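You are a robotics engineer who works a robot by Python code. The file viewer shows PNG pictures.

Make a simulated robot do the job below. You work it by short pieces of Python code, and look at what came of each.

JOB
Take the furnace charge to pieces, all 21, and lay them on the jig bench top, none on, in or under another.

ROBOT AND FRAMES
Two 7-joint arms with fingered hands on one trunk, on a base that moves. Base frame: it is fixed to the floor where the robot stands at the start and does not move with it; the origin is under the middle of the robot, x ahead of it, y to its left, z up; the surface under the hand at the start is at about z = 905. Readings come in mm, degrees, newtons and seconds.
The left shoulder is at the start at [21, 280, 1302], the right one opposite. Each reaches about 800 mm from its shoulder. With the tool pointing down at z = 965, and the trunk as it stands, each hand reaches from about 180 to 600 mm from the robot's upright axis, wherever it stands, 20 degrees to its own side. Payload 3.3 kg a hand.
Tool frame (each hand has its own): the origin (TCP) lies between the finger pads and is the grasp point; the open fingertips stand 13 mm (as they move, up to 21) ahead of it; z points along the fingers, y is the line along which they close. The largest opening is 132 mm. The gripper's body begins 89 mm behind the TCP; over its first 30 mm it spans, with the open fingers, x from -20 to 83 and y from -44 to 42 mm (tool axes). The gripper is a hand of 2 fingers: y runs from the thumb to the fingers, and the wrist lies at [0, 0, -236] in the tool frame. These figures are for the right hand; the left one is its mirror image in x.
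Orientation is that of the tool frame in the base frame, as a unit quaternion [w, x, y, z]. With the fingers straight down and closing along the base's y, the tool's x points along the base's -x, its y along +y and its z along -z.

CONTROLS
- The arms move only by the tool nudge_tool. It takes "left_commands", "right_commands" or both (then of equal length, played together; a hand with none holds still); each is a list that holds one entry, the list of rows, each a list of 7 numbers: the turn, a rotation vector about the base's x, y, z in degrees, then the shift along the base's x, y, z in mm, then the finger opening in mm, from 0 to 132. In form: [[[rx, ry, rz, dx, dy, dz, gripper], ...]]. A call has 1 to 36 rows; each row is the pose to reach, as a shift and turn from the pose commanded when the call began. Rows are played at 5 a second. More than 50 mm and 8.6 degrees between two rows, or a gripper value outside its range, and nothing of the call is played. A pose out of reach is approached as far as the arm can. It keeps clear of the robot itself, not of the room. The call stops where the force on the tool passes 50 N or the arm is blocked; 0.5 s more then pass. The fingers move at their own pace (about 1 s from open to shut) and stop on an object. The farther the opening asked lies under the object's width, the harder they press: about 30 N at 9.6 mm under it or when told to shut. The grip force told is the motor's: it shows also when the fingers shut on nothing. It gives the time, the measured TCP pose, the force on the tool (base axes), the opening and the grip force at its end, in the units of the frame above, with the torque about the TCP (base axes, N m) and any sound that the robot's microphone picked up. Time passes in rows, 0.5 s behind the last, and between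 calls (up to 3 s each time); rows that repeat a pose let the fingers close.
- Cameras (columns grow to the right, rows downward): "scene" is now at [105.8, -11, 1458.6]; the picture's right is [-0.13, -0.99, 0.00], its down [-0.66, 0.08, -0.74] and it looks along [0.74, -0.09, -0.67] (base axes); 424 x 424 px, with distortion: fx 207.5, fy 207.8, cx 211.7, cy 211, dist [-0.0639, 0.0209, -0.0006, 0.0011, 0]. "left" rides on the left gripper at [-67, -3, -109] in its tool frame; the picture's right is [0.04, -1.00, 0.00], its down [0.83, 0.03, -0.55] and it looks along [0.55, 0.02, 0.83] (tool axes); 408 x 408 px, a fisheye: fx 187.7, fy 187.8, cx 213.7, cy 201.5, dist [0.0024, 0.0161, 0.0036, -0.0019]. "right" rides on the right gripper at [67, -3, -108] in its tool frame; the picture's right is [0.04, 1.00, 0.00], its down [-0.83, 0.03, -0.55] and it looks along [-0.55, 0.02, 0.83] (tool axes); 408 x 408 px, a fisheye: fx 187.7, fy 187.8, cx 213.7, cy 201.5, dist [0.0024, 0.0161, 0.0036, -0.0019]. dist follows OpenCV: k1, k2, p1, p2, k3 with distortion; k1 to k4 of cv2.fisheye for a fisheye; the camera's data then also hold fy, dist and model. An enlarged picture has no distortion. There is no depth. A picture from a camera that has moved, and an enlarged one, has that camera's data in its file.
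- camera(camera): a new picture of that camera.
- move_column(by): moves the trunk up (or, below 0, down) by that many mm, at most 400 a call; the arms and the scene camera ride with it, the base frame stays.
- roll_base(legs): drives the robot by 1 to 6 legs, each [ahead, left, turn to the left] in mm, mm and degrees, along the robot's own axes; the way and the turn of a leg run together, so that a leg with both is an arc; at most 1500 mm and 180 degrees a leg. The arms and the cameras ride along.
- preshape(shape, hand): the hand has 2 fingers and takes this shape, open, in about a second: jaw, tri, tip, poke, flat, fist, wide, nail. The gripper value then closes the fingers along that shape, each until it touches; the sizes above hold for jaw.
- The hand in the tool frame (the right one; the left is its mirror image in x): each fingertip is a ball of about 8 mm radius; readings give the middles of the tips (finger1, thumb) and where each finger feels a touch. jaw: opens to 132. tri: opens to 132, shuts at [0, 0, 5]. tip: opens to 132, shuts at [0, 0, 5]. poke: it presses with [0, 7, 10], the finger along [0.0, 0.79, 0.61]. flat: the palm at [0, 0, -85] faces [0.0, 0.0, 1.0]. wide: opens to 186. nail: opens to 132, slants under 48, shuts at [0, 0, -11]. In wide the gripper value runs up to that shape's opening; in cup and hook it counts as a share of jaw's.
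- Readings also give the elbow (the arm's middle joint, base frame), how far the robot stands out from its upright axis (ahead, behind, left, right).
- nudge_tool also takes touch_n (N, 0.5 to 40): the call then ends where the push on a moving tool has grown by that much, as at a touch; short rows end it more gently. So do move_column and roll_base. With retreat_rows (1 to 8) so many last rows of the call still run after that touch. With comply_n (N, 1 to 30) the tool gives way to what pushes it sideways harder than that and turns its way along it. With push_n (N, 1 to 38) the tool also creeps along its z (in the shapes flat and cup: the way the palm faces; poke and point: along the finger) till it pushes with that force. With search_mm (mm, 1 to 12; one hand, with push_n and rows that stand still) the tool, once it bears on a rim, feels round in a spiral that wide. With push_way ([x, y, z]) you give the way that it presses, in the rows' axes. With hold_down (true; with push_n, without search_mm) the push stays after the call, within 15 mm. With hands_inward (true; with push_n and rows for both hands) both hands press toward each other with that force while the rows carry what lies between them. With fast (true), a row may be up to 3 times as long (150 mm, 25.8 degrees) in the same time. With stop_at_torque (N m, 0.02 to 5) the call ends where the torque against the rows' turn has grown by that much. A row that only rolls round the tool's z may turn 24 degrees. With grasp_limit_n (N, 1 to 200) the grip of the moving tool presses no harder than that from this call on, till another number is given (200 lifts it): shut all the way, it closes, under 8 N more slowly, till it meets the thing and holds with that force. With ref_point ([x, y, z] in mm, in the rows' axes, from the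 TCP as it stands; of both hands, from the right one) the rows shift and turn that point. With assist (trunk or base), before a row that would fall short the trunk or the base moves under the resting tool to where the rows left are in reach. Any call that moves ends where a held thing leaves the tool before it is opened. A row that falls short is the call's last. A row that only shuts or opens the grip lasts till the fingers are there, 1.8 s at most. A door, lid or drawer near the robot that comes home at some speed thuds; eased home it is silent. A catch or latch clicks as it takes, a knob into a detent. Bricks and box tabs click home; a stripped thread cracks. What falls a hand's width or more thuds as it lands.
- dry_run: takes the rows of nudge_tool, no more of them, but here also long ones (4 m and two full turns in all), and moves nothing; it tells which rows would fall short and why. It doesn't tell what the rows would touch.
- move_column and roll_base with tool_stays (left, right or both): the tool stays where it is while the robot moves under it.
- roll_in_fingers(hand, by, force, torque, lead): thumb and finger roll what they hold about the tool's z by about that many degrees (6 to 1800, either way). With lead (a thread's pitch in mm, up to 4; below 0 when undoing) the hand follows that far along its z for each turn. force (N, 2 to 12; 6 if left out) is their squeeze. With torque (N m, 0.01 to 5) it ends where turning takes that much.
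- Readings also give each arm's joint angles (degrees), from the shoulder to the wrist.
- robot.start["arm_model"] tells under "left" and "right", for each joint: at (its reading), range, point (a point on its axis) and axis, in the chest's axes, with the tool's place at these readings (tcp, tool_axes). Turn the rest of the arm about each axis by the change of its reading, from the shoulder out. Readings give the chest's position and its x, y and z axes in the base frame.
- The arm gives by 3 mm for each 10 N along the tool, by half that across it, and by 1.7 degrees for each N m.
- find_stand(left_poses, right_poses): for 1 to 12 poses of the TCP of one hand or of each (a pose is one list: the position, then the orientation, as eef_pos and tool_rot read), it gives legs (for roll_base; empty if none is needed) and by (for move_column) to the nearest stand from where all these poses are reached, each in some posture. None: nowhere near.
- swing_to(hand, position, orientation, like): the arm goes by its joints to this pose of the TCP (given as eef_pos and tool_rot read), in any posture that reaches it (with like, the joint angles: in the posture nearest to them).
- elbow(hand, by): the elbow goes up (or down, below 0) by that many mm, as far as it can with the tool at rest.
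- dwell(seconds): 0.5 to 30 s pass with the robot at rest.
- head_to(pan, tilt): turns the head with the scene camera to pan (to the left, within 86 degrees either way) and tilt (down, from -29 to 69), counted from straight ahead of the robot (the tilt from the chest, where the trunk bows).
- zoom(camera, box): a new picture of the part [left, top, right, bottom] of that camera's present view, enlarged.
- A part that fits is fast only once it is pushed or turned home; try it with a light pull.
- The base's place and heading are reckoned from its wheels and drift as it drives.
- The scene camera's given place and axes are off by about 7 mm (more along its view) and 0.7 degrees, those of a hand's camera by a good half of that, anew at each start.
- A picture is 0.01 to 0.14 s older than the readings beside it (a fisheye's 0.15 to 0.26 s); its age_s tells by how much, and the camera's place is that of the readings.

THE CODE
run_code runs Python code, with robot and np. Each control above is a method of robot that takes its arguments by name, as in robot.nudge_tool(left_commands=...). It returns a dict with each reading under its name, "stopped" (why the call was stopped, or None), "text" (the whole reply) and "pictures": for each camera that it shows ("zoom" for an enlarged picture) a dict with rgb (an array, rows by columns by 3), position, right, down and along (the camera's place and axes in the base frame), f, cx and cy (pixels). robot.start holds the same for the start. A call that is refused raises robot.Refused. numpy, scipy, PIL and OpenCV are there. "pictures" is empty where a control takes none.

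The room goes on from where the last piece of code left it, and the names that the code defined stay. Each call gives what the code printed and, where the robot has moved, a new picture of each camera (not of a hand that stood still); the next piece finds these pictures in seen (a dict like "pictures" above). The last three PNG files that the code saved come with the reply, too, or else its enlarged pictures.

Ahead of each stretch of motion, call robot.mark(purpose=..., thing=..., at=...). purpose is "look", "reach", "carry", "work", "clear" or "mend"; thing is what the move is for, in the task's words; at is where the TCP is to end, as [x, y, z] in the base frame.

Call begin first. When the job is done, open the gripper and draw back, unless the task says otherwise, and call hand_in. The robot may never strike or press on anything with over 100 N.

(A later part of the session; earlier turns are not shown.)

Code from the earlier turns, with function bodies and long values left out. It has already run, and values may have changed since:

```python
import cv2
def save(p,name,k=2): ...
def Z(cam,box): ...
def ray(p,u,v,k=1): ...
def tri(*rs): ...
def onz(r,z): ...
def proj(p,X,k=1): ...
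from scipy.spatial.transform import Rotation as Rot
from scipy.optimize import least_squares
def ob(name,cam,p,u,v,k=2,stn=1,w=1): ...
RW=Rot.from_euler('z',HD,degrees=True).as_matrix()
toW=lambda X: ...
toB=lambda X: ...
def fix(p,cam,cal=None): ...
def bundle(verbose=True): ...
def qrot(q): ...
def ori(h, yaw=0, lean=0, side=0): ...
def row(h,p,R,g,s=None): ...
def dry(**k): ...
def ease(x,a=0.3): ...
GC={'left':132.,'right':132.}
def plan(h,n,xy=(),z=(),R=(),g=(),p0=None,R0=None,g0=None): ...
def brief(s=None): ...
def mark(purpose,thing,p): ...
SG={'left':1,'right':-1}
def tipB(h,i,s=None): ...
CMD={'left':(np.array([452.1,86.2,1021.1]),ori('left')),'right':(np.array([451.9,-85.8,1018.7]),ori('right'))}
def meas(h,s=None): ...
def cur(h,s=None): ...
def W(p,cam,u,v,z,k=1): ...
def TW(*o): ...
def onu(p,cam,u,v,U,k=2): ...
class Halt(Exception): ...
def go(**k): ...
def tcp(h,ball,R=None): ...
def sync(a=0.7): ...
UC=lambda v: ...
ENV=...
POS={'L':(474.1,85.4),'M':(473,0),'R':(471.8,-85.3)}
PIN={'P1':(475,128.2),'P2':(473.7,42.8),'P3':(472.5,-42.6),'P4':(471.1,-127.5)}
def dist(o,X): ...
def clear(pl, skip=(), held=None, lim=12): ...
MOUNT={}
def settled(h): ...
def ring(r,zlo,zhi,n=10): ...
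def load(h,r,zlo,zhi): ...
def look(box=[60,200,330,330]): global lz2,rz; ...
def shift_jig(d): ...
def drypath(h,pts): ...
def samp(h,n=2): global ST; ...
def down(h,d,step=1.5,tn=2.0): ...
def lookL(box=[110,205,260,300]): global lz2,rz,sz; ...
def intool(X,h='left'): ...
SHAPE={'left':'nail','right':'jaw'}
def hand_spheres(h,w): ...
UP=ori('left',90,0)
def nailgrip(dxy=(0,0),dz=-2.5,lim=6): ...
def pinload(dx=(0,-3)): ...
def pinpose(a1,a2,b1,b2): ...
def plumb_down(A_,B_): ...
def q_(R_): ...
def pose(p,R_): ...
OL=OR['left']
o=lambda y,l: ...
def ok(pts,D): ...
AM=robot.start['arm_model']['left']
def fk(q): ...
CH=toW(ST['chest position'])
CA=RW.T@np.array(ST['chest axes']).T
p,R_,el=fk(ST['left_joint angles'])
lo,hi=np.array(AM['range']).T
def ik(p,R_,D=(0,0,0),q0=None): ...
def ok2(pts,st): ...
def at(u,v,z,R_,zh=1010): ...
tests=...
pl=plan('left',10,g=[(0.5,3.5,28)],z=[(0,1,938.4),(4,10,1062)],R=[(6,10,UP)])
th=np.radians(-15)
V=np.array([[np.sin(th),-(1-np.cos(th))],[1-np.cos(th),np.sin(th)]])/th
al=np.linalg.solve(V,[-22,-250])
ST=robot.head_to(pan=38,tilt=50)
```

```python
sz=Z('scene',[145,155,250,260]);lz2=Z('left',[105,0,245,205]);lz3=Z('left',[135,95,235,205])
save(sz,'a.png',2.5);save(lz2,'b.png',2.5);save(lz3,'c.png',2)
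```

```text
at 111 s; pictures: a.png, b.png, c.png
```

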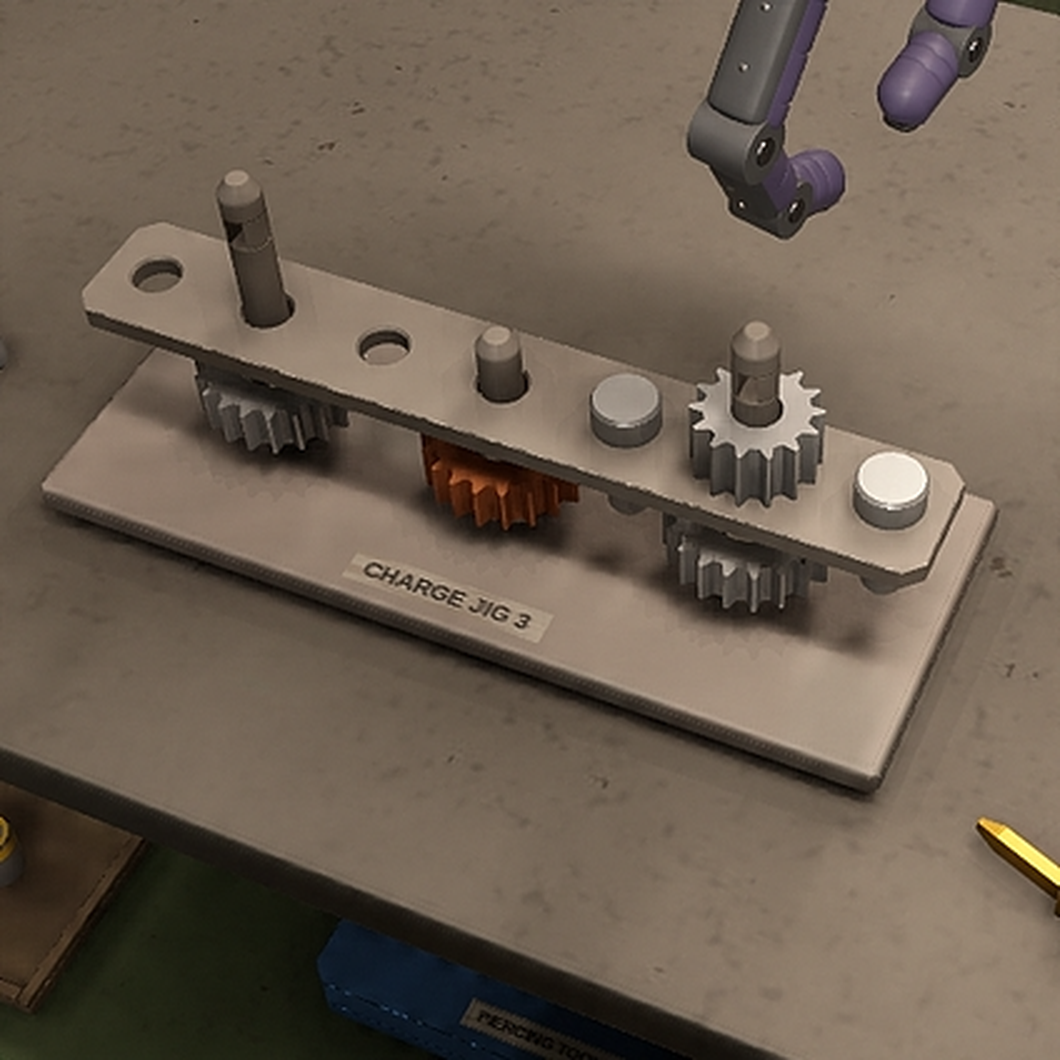

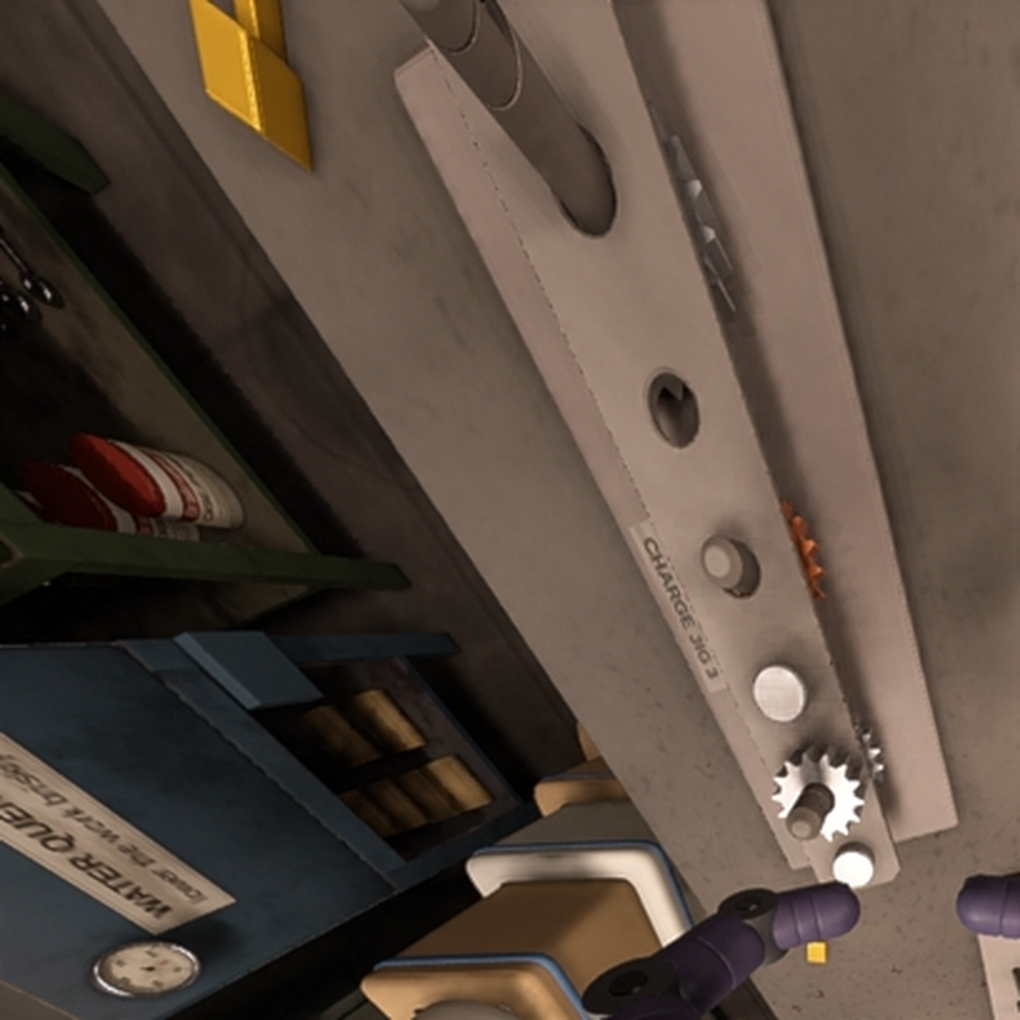

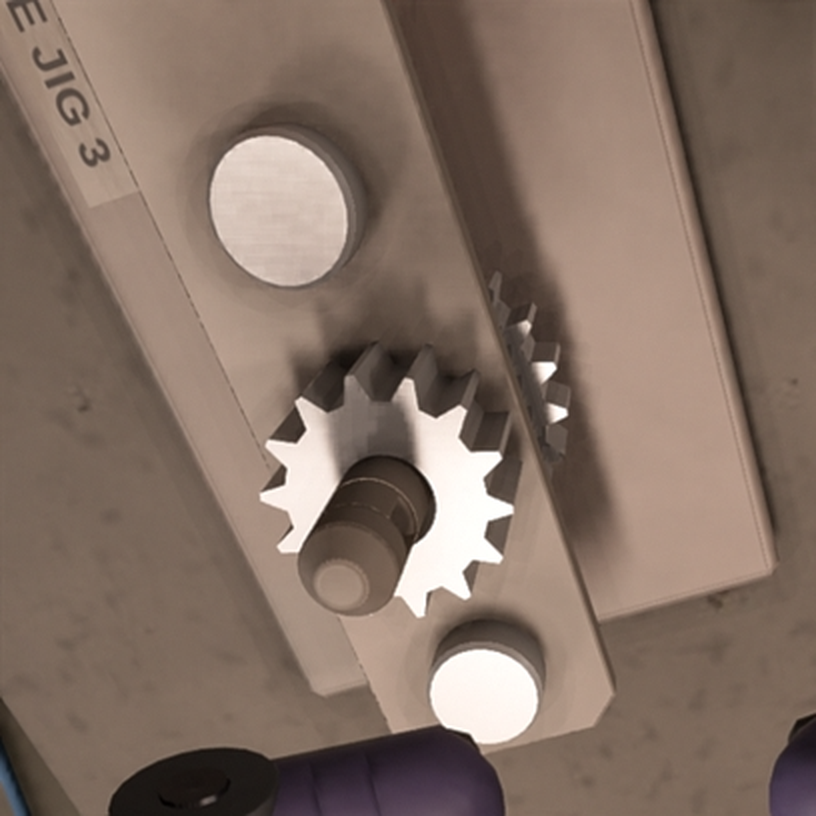

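```python
M_={}
for n_,s_,l_,z_ in [('P3',(626,398),(lz3,278,209,2),982.8),('P4',(891,477),(lz3,484,696,2),982.8),('postR',(756,329),(lz3,338,584,2),1026),('postM',(497,335),(lz2,714,558,2.5),993),('baseBR',(995,509),(lz3,775,570,2),917),('baseFR',(876,779),(lz3,320,694,2),917),('hole2',(384,347),(lz2,673,408,2.5),971)]:
    X,e=TW((sz,'scene',*s_,2.5),(l_[0],'left',*l_[1:]));M_[n_]=X
    print(n_,X,e,'| scene@z',W(sz,'scene',*s_,z_,2.5),'left@z',W(l_[0],'left',l_[1],l_[2],z_,l_[3]))
print('postL',W(sz,'scene',236,177,1026.5,2.5),'hole1',W(sz,'scene',157,274,971,2.5),'baseFL',W(sz,'scene',43,488,917.5,2.5),'wedge tip',W(sz,'scene',979,821,913,2.5))
print('edge',W(sz,'scene',2,745,905.3,2.5),W(sz,'scene',770,1055,905.3,2.5))
print(POS,PIN)
sc4=seen['scene'];print('plate holes',W(sc4,'scene',269,209,914),W(sc4,'scene',321,226,914),'corner',W(sc4,'scene',359,311,905),W(sc4,'scene',357,182,905))
```

```text
P3 [473.6 -25.4 983.2] [0.5 0.5] | scene@z [474.1 -25.7 982.8] left@z [473.3 -24.9 982.8]
P4 [ 473.7 -110.8  982.8] [0.2 0.2] | scene@z [ 473.8 -110.9  982.8] left@z [ 473.6 -110.6  982.8]
postR [ 473.8  -67.5 1027.1] [0.5 0.5] | scene@z [ 475.1  -67.5 1026. ] left@z [ 473.2  -67.5 1026. ]
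postM [474.2  17.9 993.7] [0.8 0.8] | scene@z [474.9  17.4 993. ] left@z [473.7  18.9 993. ]
baseBR [ 531.7 -131.3  915.5] [0.3 0.3] | scene@z [ 530.2 -131.3  917. ] left@z [ 531.9 -130.8  917. ]
baseFR [ 415.2 -130.7  916.5] [0.2 0.2] | scene@z [ 415.  -130.9  917. ] left@z [ 415.3 -130.4  917. ]
hole2 [474.7  59.8 972.5] [0.2 0.2] | scene@z [475.9  60.5 971. ] left@z [474.2  60.5 971. ]
postL [ 477.   104.  1026.5] hole1 [478.1 147.  971. ] baseFL [418.5 168.1 917.5] wedge tip [ 415.1 -163.4  913. ]
edge [330.8 127.7 905.3] [ 325.2 -132.5  905.3]
{'L': (np.float64(475.5), np.float64(105.80000000000001)), 'M': (np.float64(474.4), np.float64(20.4)), 'R': (np.float64(473.2), np.float64(-64.9))} {'P1': (np.float64(476.4), np.float64(148.6)), 'P2': (np.float64(475.09999999999997), np.float64(63.199999999999996)), 'P3': (np.float64(473.9), np.float64(-22.200000000000003)), 'P4': (np.float64(472.5), np.float64(-107.1))}
plate holes [ 548.9 -212.7  914. ] [ 542.3 -377.8  914. ] corner [ 324.6 -489.9  905. ] [ 813.1 -491.3  905. ]
at 111 s; pictures: none, as the robot has not moved
```

```python
for k in list(ENV):
    o_=ENV[k];ENV[k]=('b',np.array(o_[1],float)+[0,-2.7,0],o_[2]) if o_[0]=='b' else ('c',o_[1],o_[2]-2.7,*o_[3:])
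ENV['plate']=('b',[545.5,-295,910],[30,110,5]);ENV['handle']=('b',[545.5,-295,930],[6,26,27]);ENV['wR']=('c',405,-186,26,905,922)
POS={'L':(475.9,103.2),'M':(474.4,18),'R':(473.6,-67.5)};PIN={'P3':(473.5,-25.2),'P4':(473.6,-110.7)}
WH={}
pl=plan('left',8,xy=[(0,4,PIN['P4'])],R=[(0,4,UP)],z=[(1.5,8,971.5)])
clear({'left':pl})
mark('reach','outer right pin of the furnace charge',pl[-1][0])
go(left=pl)
lookL([200,165,270,235])
```

```text
{('left', 'tray'): (2.2, 8), ('left', 'P4'): (1.1, 8), ('hands', ''): (497.3, 8)}
t 113.8 stopped: None []
  left [ 473.2 -109.5  972.1] z-axis [-0.001  0.006 -1.   ] F [-0.3  0.3 -0.8] T [0.02 0.01 0.04] w 26.7 f 0.2 [[0.3, 21.5, -11.6], [-0.7, -21.8, -10.8]]
  right [ 332.7 -645.8 1067.2] z-axis [ 0.108  0.413 -0.904] F [ 0.2 -0.4  0.1] T [ 0.02 -0.01 -0.01] w 59.3 f 0.0 [[0.2, 38.6, 5.2], [-0.3, -38.6, 4.8]]
   cmd-meas {'left': array([ 0.4, -1.2, -0.6])}
at 114 s; pictures: scene, left, a.png, b.png
```

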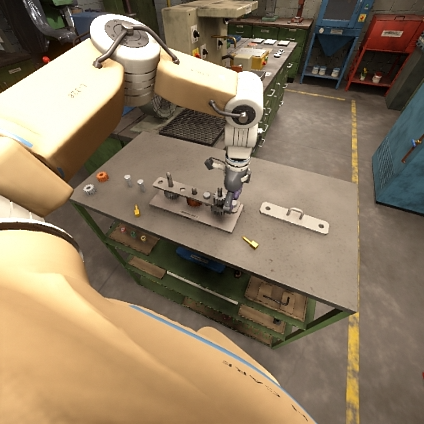

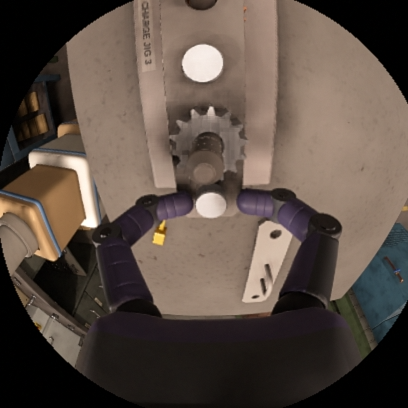

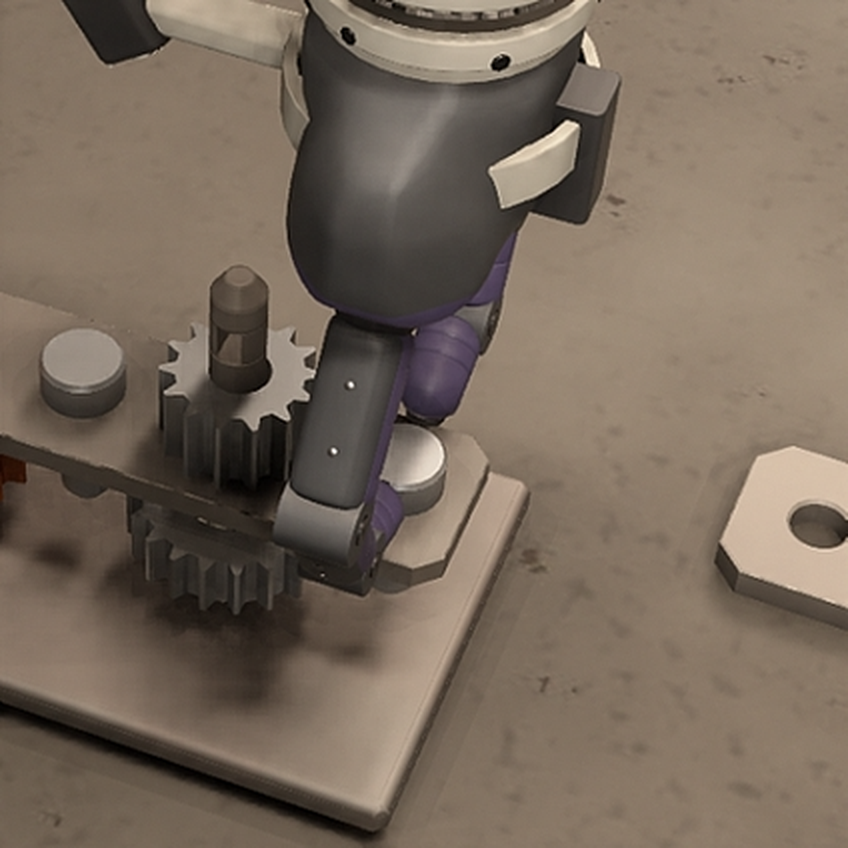

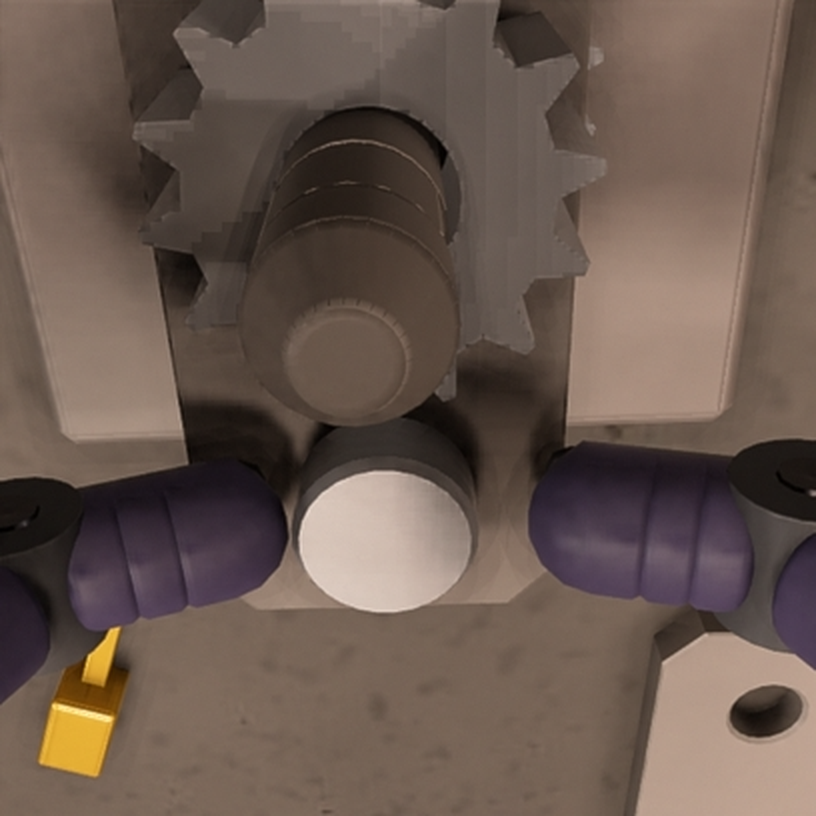

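```python
print(W(lz2,'left',385,540,982.8,2),settled('left'))
def nailgrip(dxy=(0,0),dz=-2.5,lim=6):
    p_=CMD['left'][0]
    return go(left=plan('left',6,xy=[(0,1,p_[:2]+dxy)],z=[(0,2,p_[2]+dz)],g=[(2,3,0)]),grasp_limit_n=lim,push_n=3,push_way=[0,0,-1])
nailgrip(np.array([-2.4,-2.4]))
p_=CMD['left'][0]
mark('carry','outer right pin of the furnace charge',p_+[0,0,24])
try: go(left=[(p_+[0,0,8*i],CMD['left'][1],0) for i in (1,2,3)])
except Halt as e: print(e)
lookL([200,160,270,230])
```

```text
[ 473.3 -109.5  982.8] [ 475.3 -109.1  971.3]
t 115.5 stopped: None []
  left [ 471.4 -113.1  968.8] z-axis [-0.001  0.006 -1.   ] F [ 0.9 -1.5 -0.2] T [ 0.11 -0.05 -0.02] w 16.1 f 6.0 [[-0.1, 13.8, -11.1], [0.5, -16.7, -12.2]]
  right [ 332.3 -646.1 1067.2] z-axis [ 0.109  0.415 -0.903] F [-0.5  0.4  1.2] T [-0.03 -0.02 -0.01] w 59.3 f 0.1 [[0.2, 38.6, 5.2], [-0.3, -38.6, 4.8]]
   ['left_mean force: [-0.09, -0.44, 4.18]', 'left_touch: [[-0.6, 10.4, -11.5], [-3.3, -11.1, -4.6]]', 'right_mean force: [-0.01, -0.17, -0.09]']
   cmd-meas {'left': array([0., 0., 0.])}
t 116.7 stopped: None []
  left [ 471.7 -111.7  993.8] z-axis [-0.001  0.006 -1.   ] F [ 0.3  0.2 -0.3] T [-0.   -0.03  0.  ] w 9.8 f 5.5 [[0.6, 11.1, -11.8], [-0.2, -14.0, -11.9]]
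  right [ 332.7 -645.8 1067.3] z-axis [ 0.108  0.414 -0.904] F [-0.5 -0.  -0.3] T [-0.02  0.01  0.01] w 59.3 f 0.1 [[0.2, 38.6, 5.2], [-0.3, -38.6, 4.8]]
   ['left_touch: [[-1.3, 7.9, -10.0], [-1.6, -11.2, -10.8]]']
   cmd-meas {'left': array([-0.3, -1.4, -1. ])}
at 117 s; pictures: scene, left, a.png, b.png
```

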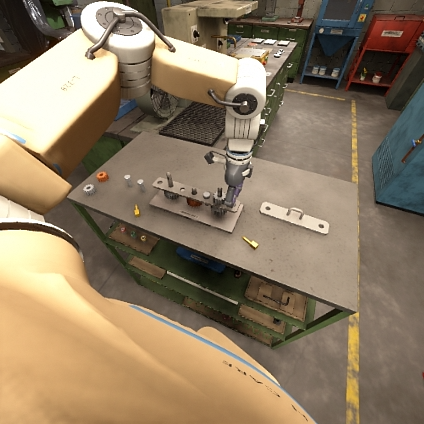

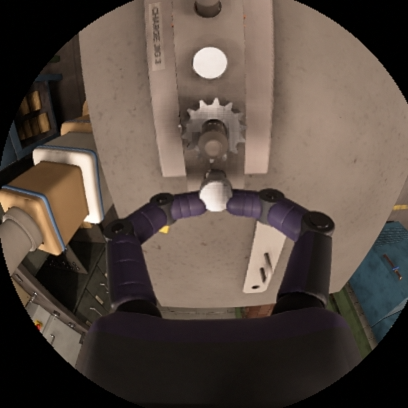

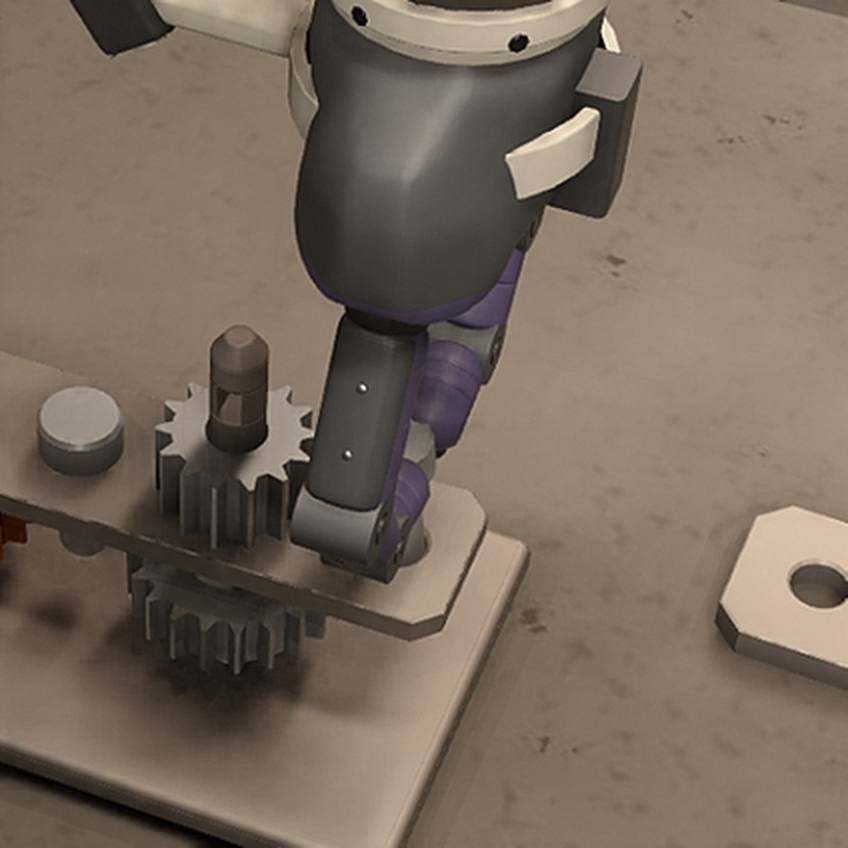

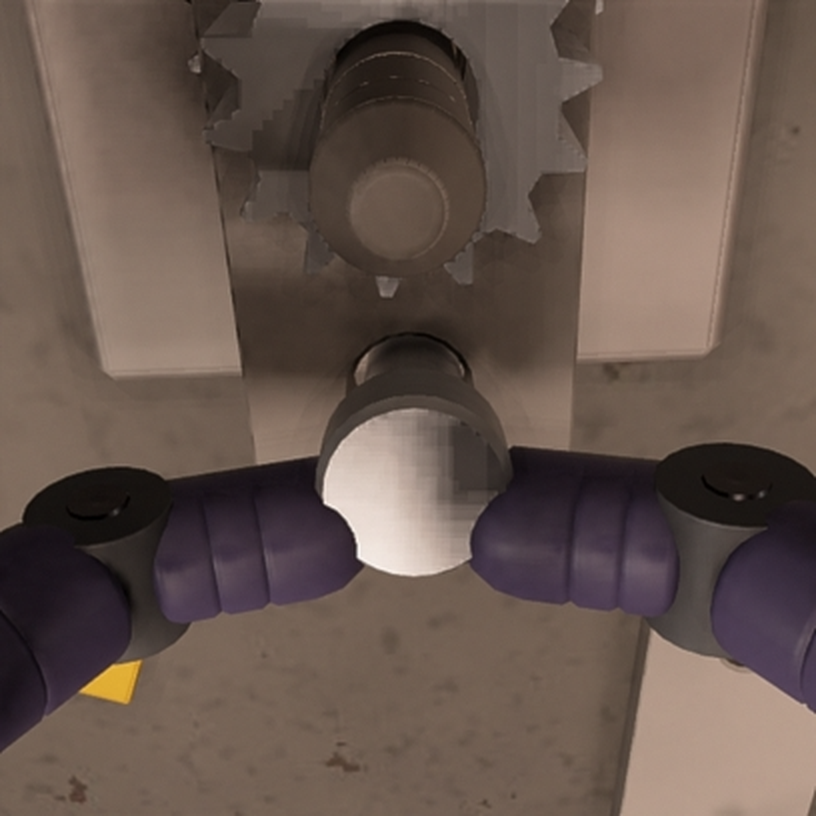

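```python
ST=robot.dwell(seconds=0.5);brief()
l_=Z('left',[150,120,280,250]);save(np.hstack([lz2['rgb'],l_['rgb']]),'a.png',1.6)
print(np.abs(l_['rgb'].astype(float)-lz2['rgb'])[190:300,150:270].mean())
```

```text
t 117.2 stopped: None []
  left [ 471.7 -111.8  993.6] z-axis [-0.001  0.006 -1.   ] F [-0.1 -0.4 -0.1] T [ 0.   -0.04 -0.02] w 8.9 f 6.4 [[0.6, 11.1, -11.8], [-0.2, -14.0, -11.9]]
  right [ 332.6 -645.7 1067.3] z-axis [ 0.107  0.414 -0.904] F [-0.1 -1.1 -0.6] T [-0.04 -0.02  0.  ] w 59.3 f 0.0 [[0.2, 38.6, 5.2], [-0.3, -38.6, 4.8]]
   ['left_mean force: [-0.6, -0.24, -0.87]', 'left_touch: [[-1.9, 8.4, -9.0], [-2.3, -9.9, -9.8]]', 'right_mean force: [0.12, -0.22, 0.32]']
6.898813131313132
at 117 s; pictures: scene, a.png
```

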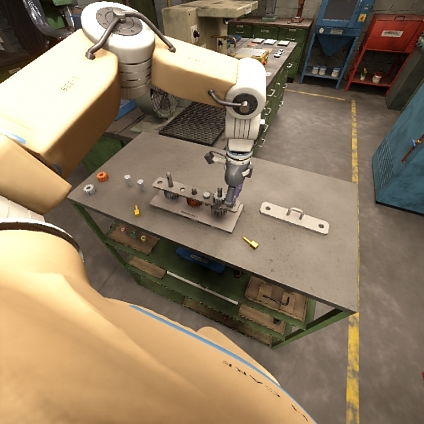

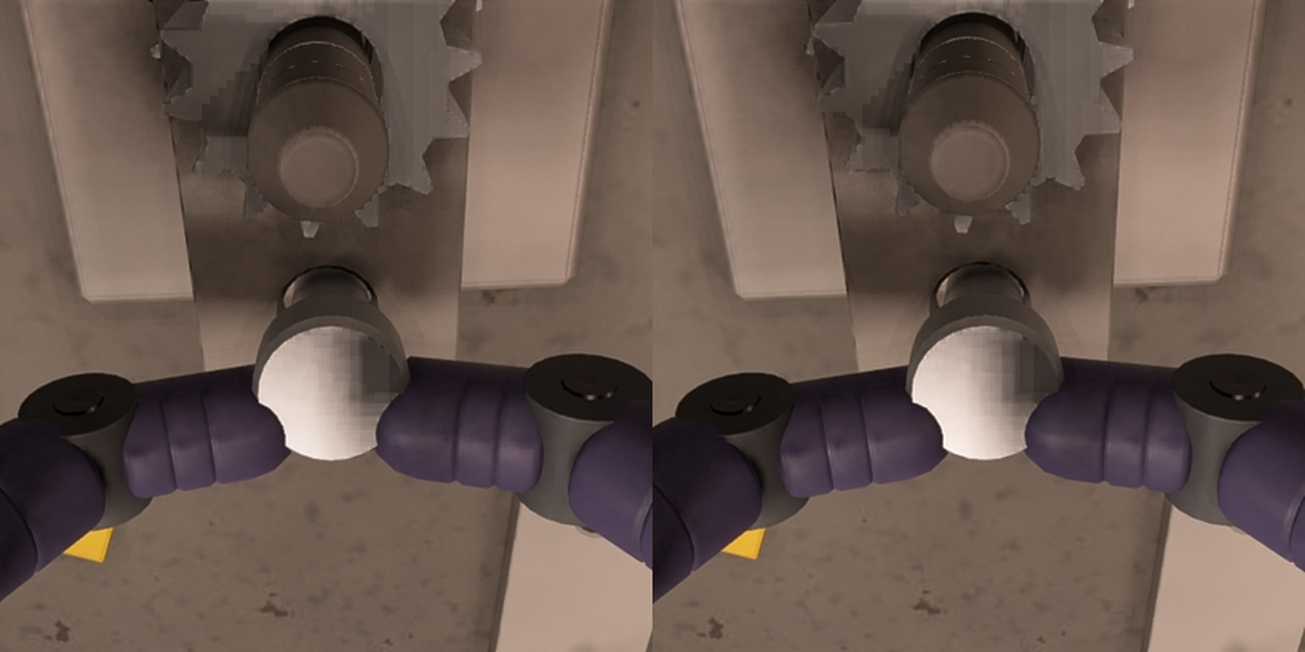

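```python
p_=CMD['left'][0]
mark('mend','outer right pin of the furnace charge',p_-[0,0,24])
GC['left']=0
pl=plan('left',7,z=[(0,4,969.8)],xy=[(0,4,p_[:2]+[0.3,-1.5]),(5,7,p_[:2]+[0.3,1.5])],g=[(3.5,5.5,28)])
try: go(left=pl)
except Halt as e: print(e)
lookL([200,165,270,235])
```

```text
t 119.5 stopped: None []
  left [ 471.9 -111.5  970.2] z-axis [-0.002  0.004 -1.   ] F [0.6 0.2 1.9] T [-0.06  0.01  0.03] w 27.8 f 0.1 [[0.8, 22.2, -11.2], [-0.3, -23.3, -11.6]]
  right [ 332.6 -645.8 1067.2] z-axis [ 0.109  0.412 -0.905] F [-0.2  0.3 -0.8] T [-0.01 -0.01 -0.02] w 59.3 f 0.0 [[0.2, 38.6, 5.2], [-0.3, -38.6, 4.8]]
   ['left_touch: [[-0.1, 17.0, -2.6], [0.4, -18.7, -4.2]]']
   cmd-meas {'left': array([-0.2, -0.1, -0.4])}
at 120 s; pictures: scene, left, a.png, b.png
```

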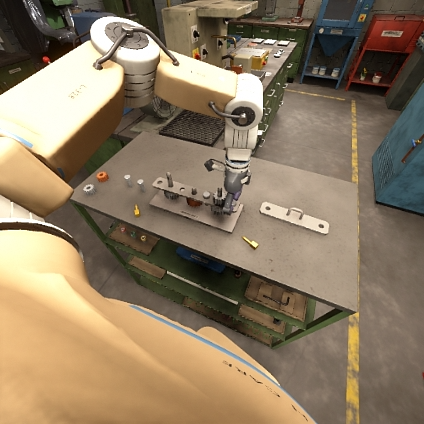

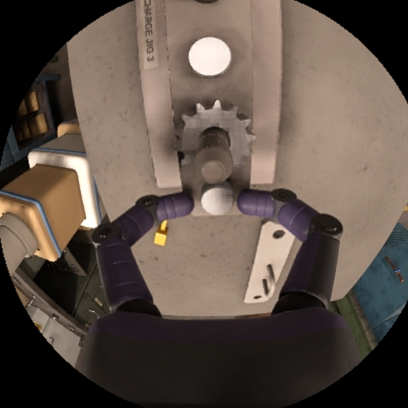

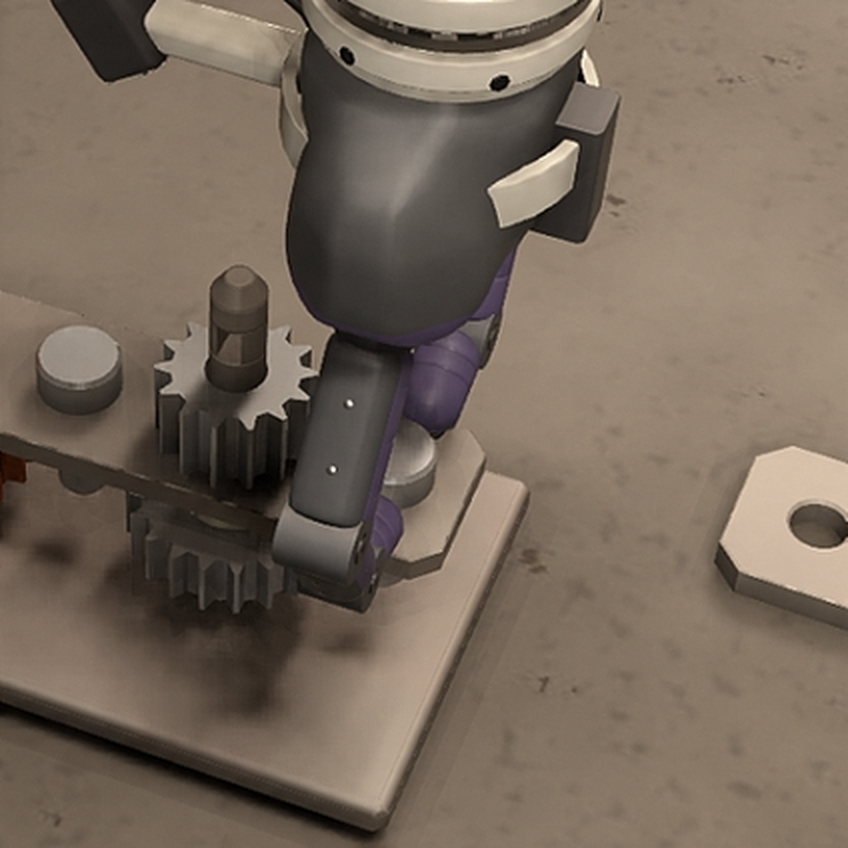

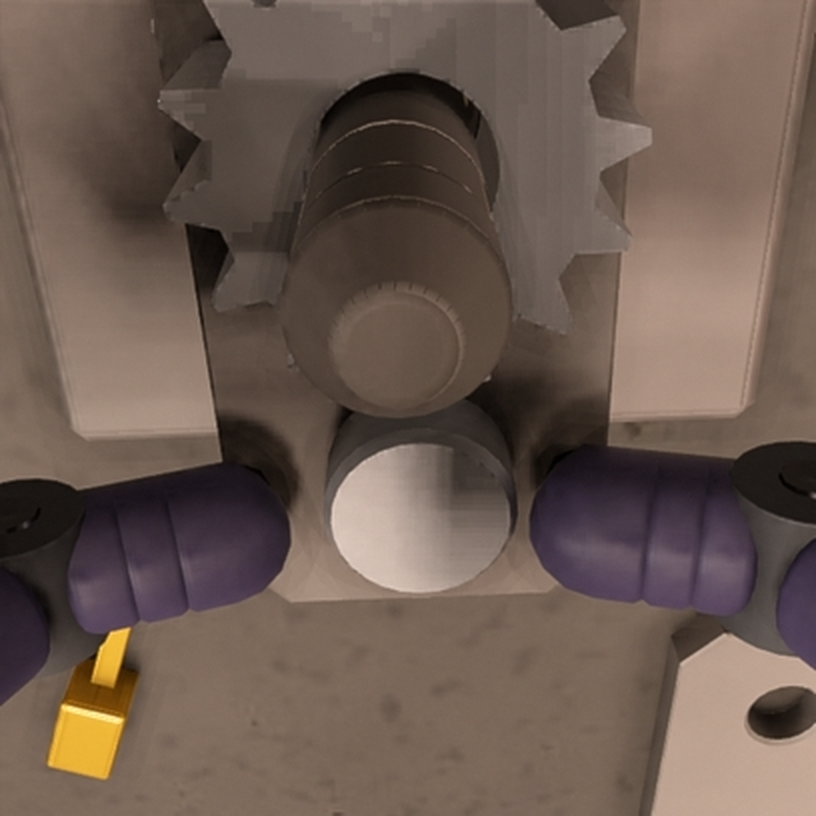

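```python
def tool_ray(p,u,v,k=2):
    o_,d=ray(fix(p,'left'),u,v,k)
    M=np.array([p['right'],p['down'],p['along']]).T
    p0=robot.start['pictures']['left'];M0=np.array([p0['right'],p0['down'],p0['along']]).T
    Rt=qrot(robot.start['left_tool_rot']).as_matrix()
    T=Rt.T@M0@np.linalg.inv(M)
    return T@(o_-(p['position']+M@MOUNT['left'])),T@d
def tl(p,u,v,zt,k=2): return onz(tool_ray(p,u,v,k),zt)
print('balls',tl(lz2,222,535,-11.3),tl(lz2,600,523,-11.5),'head',tl(lz2,421,518,-12.6))
im=lz2['rgb'].copy();im=cv2.resize(im,None,fx=2,fy=2,interpolation=cv2.INTER_CUBIC)
for c_,r_ in(((222,535),68),((600,523),68)): cv2.circle(im,c_,r_,(0,255,0),1)
cv2.ellipse(im,(421,518),(90,74),0,0,360,(0,255,0),1)
save(im[380:660,60:760],'a.png',2)
```

```text
balls [ -0.9  20.6 -11.3] [ -1.  -22.3 -11.5] head [ -3.2  -2.1 -12.6]
at 120 s; pictures: a.png
```

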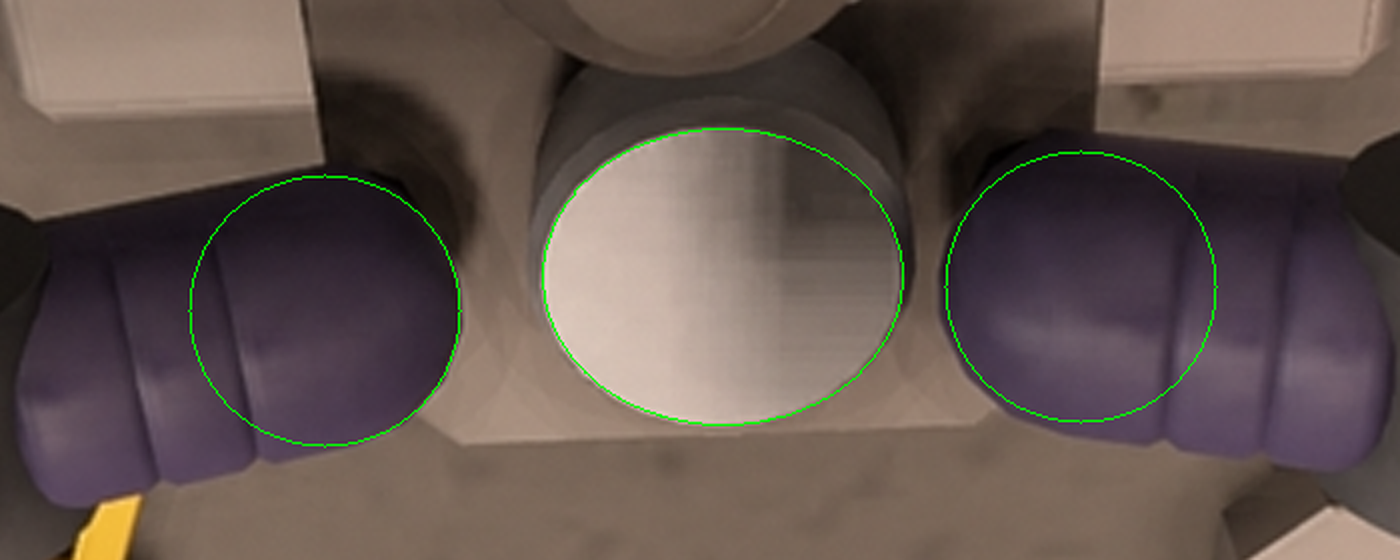

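```python
def find_head(p,guess=(410,528)):
    # bright top face of the pin head: centroid by edge rays
    im=cv2.GaussianBlur(p['rgb'].astype(np.float32).mean(2),(0,0),0.8);c=(np.array(guess)+.5)/2-.5
    for it in range(3):
        pts=[]
        for t in np.linspace(0,2*np.pi,60,endpoint=False):
            rr_=np.arange(.75,1.25,.005);xs=c[0]+45*np.cos(t)*rr_;ys=c[1]+37*np.sin(t)*rr_
            v=cv2.remap(im,xs[None].astype(np.float32),ys[None].astype(np.float32),cv2.INTER_LINEAR)[0];g=np.gradient(v);i=np.argmin(g)
            if g[i]<-1: pts.append((xs[i],ys[i]))
        pts=np.array(pts)
        s=least_squares(lambda q:(np.hypot((pts[:,0]-q[0])/q[2],(pts[:,1]-q[1])/q[3])-1)*40,[*c,45,37],loss='cauchy',f_scale=.5);c=s.x[:2]
    return (c+.5)*2-.5,s.x[2:]*2
p_=CMD['left'][0]
go(left=plan('left',2,xy=[(0,1,p_[:2]+[1.2,2.5])]))
lookL([200,165,270,235])
c_,ax=find_head(lz2);print(c_,ax,tl(lz2,*c_,-12.6)-[-1,-.85,0])
```

```text
t 120.2 stopped: None []
  left [ 472.  -108.9  970.4] z-axis [-0.001  0.006 -1.   ] F [0.2 0.7 1.4] T [0.02 0.03 0.01] w 27.6 f 0.1 [[0.8, 22.2, -11.2], [0.0, -21.9, -11.0]]
  right [ 332.5 -645.9 1067.3] z-axis [ 0.109  0.412 -0.905] F [0.1 0.3 0. ] T [ 0.   -0.04  0.01] w 59.3 f 0.1 [[0.2, 38.6, 5.2], [-0.3, -38.6, 4.8]]
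   ['left_touch: [[-0.5, 19.0, -3.1], -]']
   cmd-meas {'left': array([ 0.9, -0.2, -0.6])}
[415.4 534.2] [87.9 72.6] [ -0.   -0.6 -12.6]
at 120 s; pictures: scene, a.png, b.png
```

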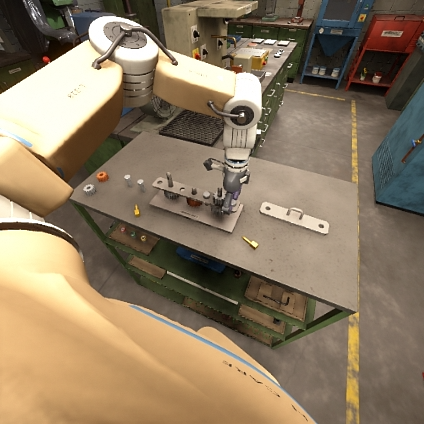

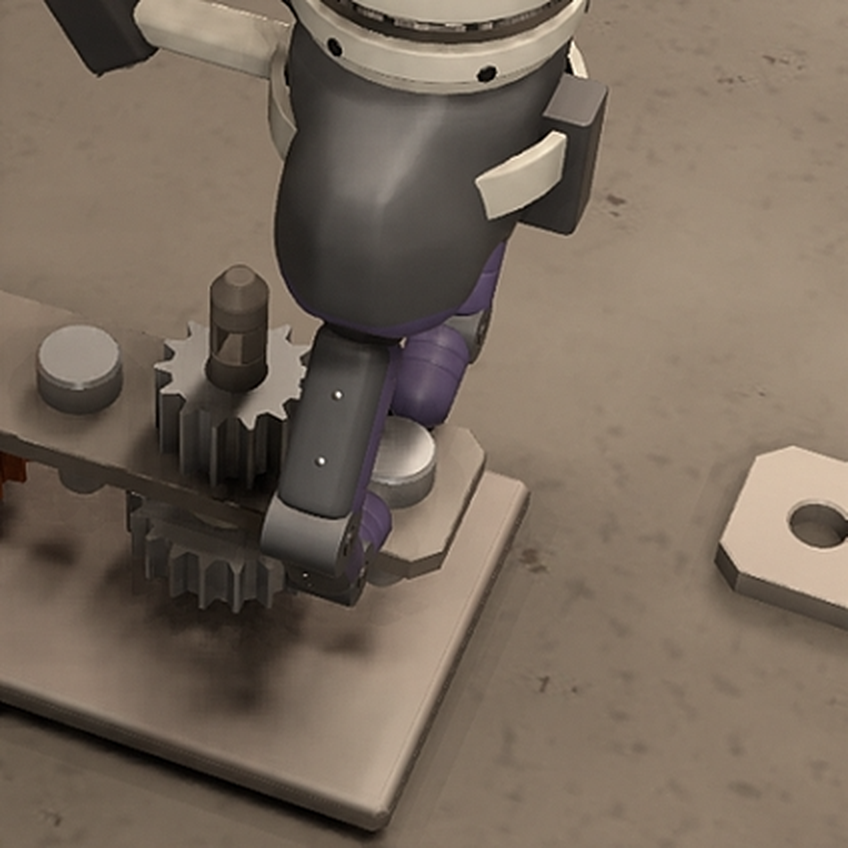

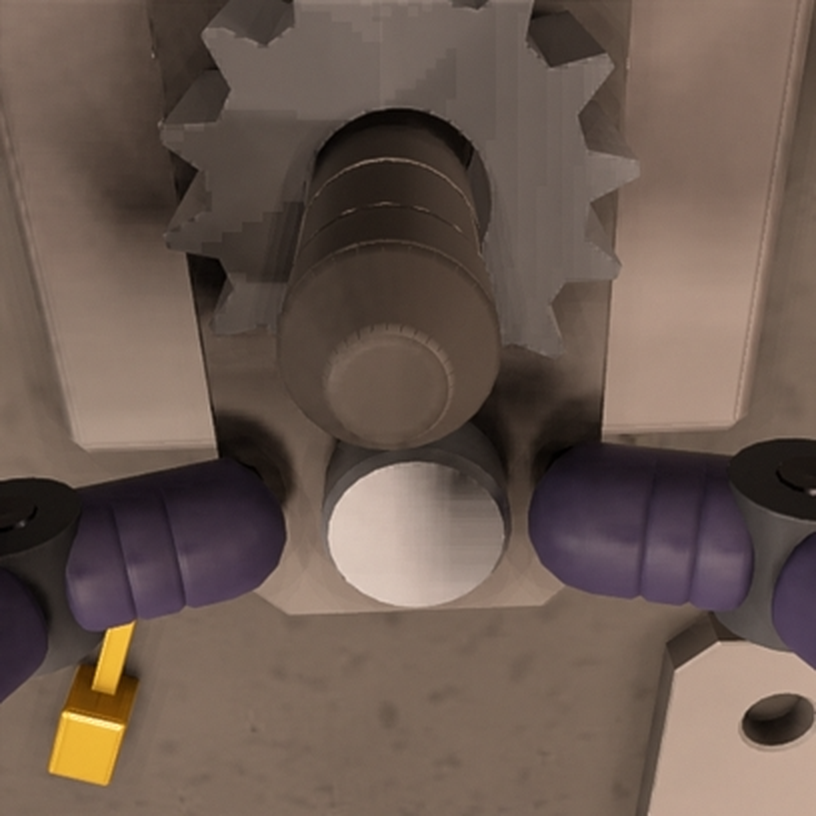

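```python
def shut(lim=5,n=5):
    return go(left=plan('left',n,g=[(1,2,0)]),grasp_limit_n=lim,push_n=3,push_way=[0,0,-1])
def lift(k=3,thing=''):
    p_=CMD['left'][0];mark('carry',thing,p_+[0,0,8*k])
    go(left=[(p_+[0,0,8*i],CMD['left'][1],0) for i in range(1,k+1)])
mark('reach','outer right pin of the furnace charge',CMD['left'][0])
c0=CMD['left'][0].copy()
shut()
CMD['left']=(np.r_[c0[:2],CMD['left'][0][2]-1],CMD['left'][1])
try: lift(3,'outer right pin of the furnace charge')
except Halt as e: print(e)
lookL([200,160,270,230])
```

```text
t 122.7 stopped: None []
  left [ 472.8 -107.3  968.6] z-axis [-0.001  0.006 -1.   ] F [-1.   1.1  9.2] T [-0.03 -0.11  0.03] w 14.7 f 4.8 [[-0.1, 14.0, -11.8], [-0.2, -17.5, -11.7]]
  right [ 332.6 -645.8 1067.3] z-axis [ 0.109  0.412 -0.905] F [ 0.3 -0.4 -0.7] T [-0.03  0.02  0.01] w 59.3 f 0.0 [[0.2, 38.6, 5.2], [-0.3, -38.6, 4.8]]
   ['left_mean force: [-0.15, 0.12, 2.32]', 'left_touch: [[-0.6, 9.9, -10.9], [1.2, -11.4, -4.8]]', 'right_mean force: [0.15, -0.11, 0.04]']
   cmd-meas {'left': array([0., 0., 0.])}
t 123.9 stopped: None []
  left [ 472.6 -109.1  990.4] z-axis [-0.001  0.006 -1.   ] F [-0.6  1.1 -1.6] T [0.03 0.02 0.02] w 8.1 f 5.0 [[0.0, 10.0, -10.7], [0.1, -13.3, -12.4]]
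  right [ 332.8 -645.8 1067.3] z-axis [ 0.109  0.412 -0.905] F [ 0.2 -0.7  0.4] T [ 0.01 -0.01 -0.04] w 59.3 f 0.0 [[0.2, 38.6, 5.2], [-0.3, -38.6, 4.8]]
   ['left_touch: [[4.0, 6.0, -5.7], [4.2, -9.7, -7.2]]']
   cmd-meas {'left': array([ 0.3, -0. ,  1.2])}
at 124 s; pictures: scene, left, a.png, b.png
```

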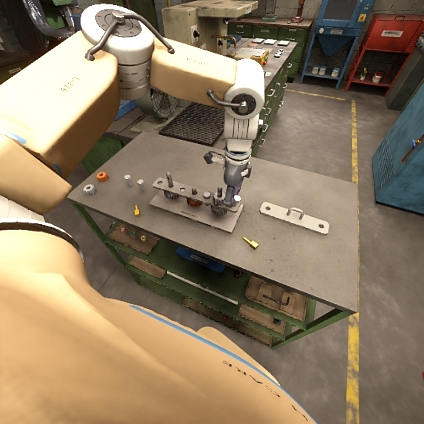

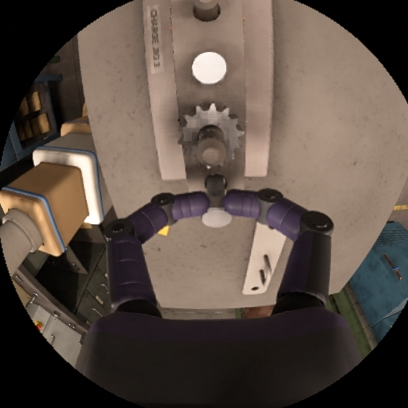

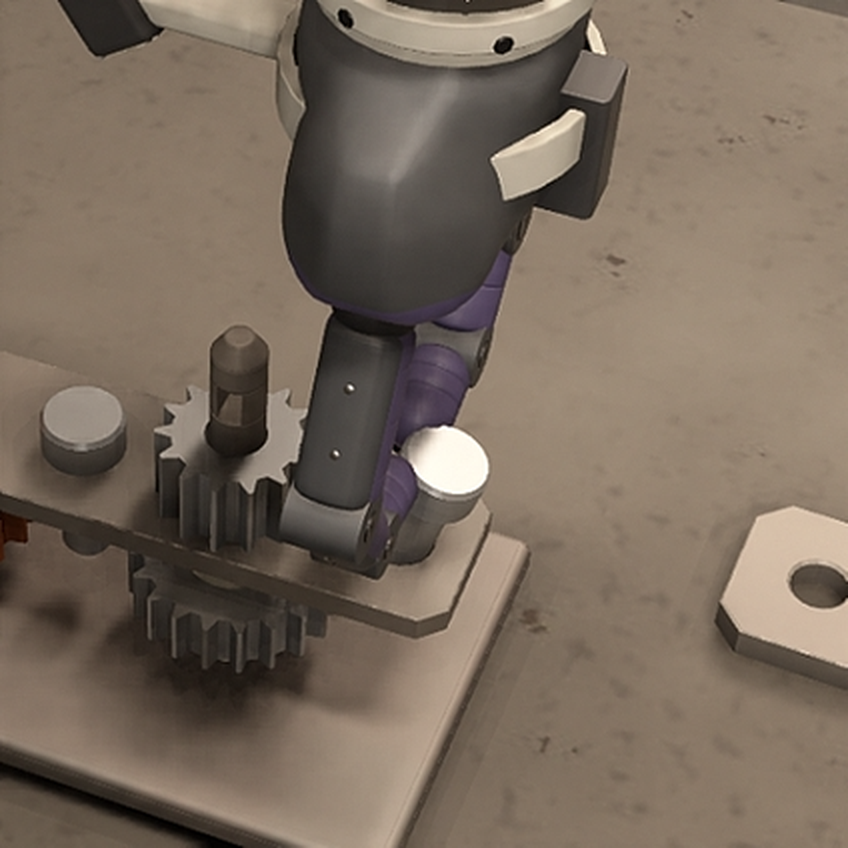

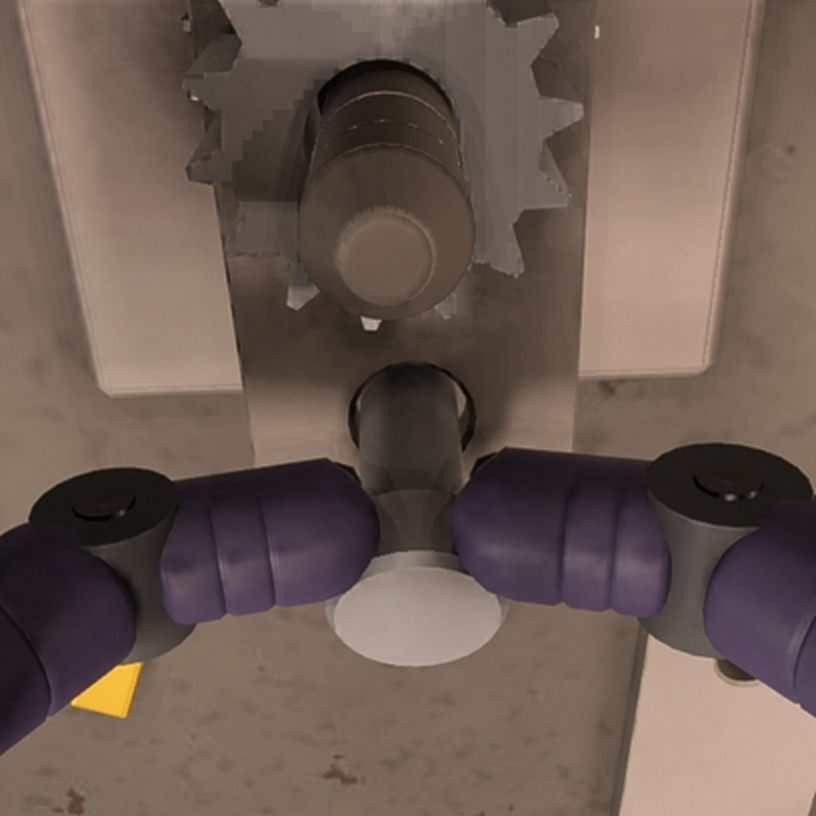

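```python
p_=CMD['left'][0]
mark('mend','outer right pin of the furnace charge',p_+[0,0,10])
GC['left']=6
pl=plan('left',9,z=[(0,3.5,973),(5,9,1000)],g=[(2.5,4.5,30)])
try: go(left=pl)
except Halt as e: print(e)
ST=robot.preshape(shape='jaw',hand='left');GC['left']=132.;SHAPE['left']='jaw';brief()
lookL([200,160,270,230])
```

```text
t 127.0 stopped: None []
  left [ 472.1 -108.5 1000.4] z-axis [-0.002  0.004 -1.   ] F [-0.2  0.   1.3] T [ 0.02  0.04 -0.01] w 28.2 f 0.0 [[0.3, 23.2, -11.1], [-0.1, -23.4, -12.0]]
  right [ 332.8 -645.8 1067.2] z-axis [ 0.109  0.412 -0.905] F [-0.   0.7 -0.3] T [-0.01 -0.01  0.03] w 59.3 f 0.0 [[0.2, 38.6, 5.2], [-0.3, -38.6, 4.8]]
   cmd-meas {'left': array([ 0.8, -0.6, -0.4])}
t 127.9 stopped: None []
  left [ 472.1 -108.5 1000.4] z-axis [-0.001  0.006 -1.   ] F [ 0.2 -0.  -0.4] T [0.   0.   0.04] w 128.7 f 0.0 [[-0.1, 72.3, 6.2], [0.2, -74.7, 4.5]]
  right [ 332.7 -645.8 1067.3] z-axis [ 0.109  0.412 -0.905] F [-0.5  0.2  0.3] T [-0.    0.01  0.  ] w 59.3 f 0.1 [[0.2, 38.6, 5.2], [-0.3, -38.6, 4.8]]
at 128 s; pictures: scene, left, a.png, b.png
```

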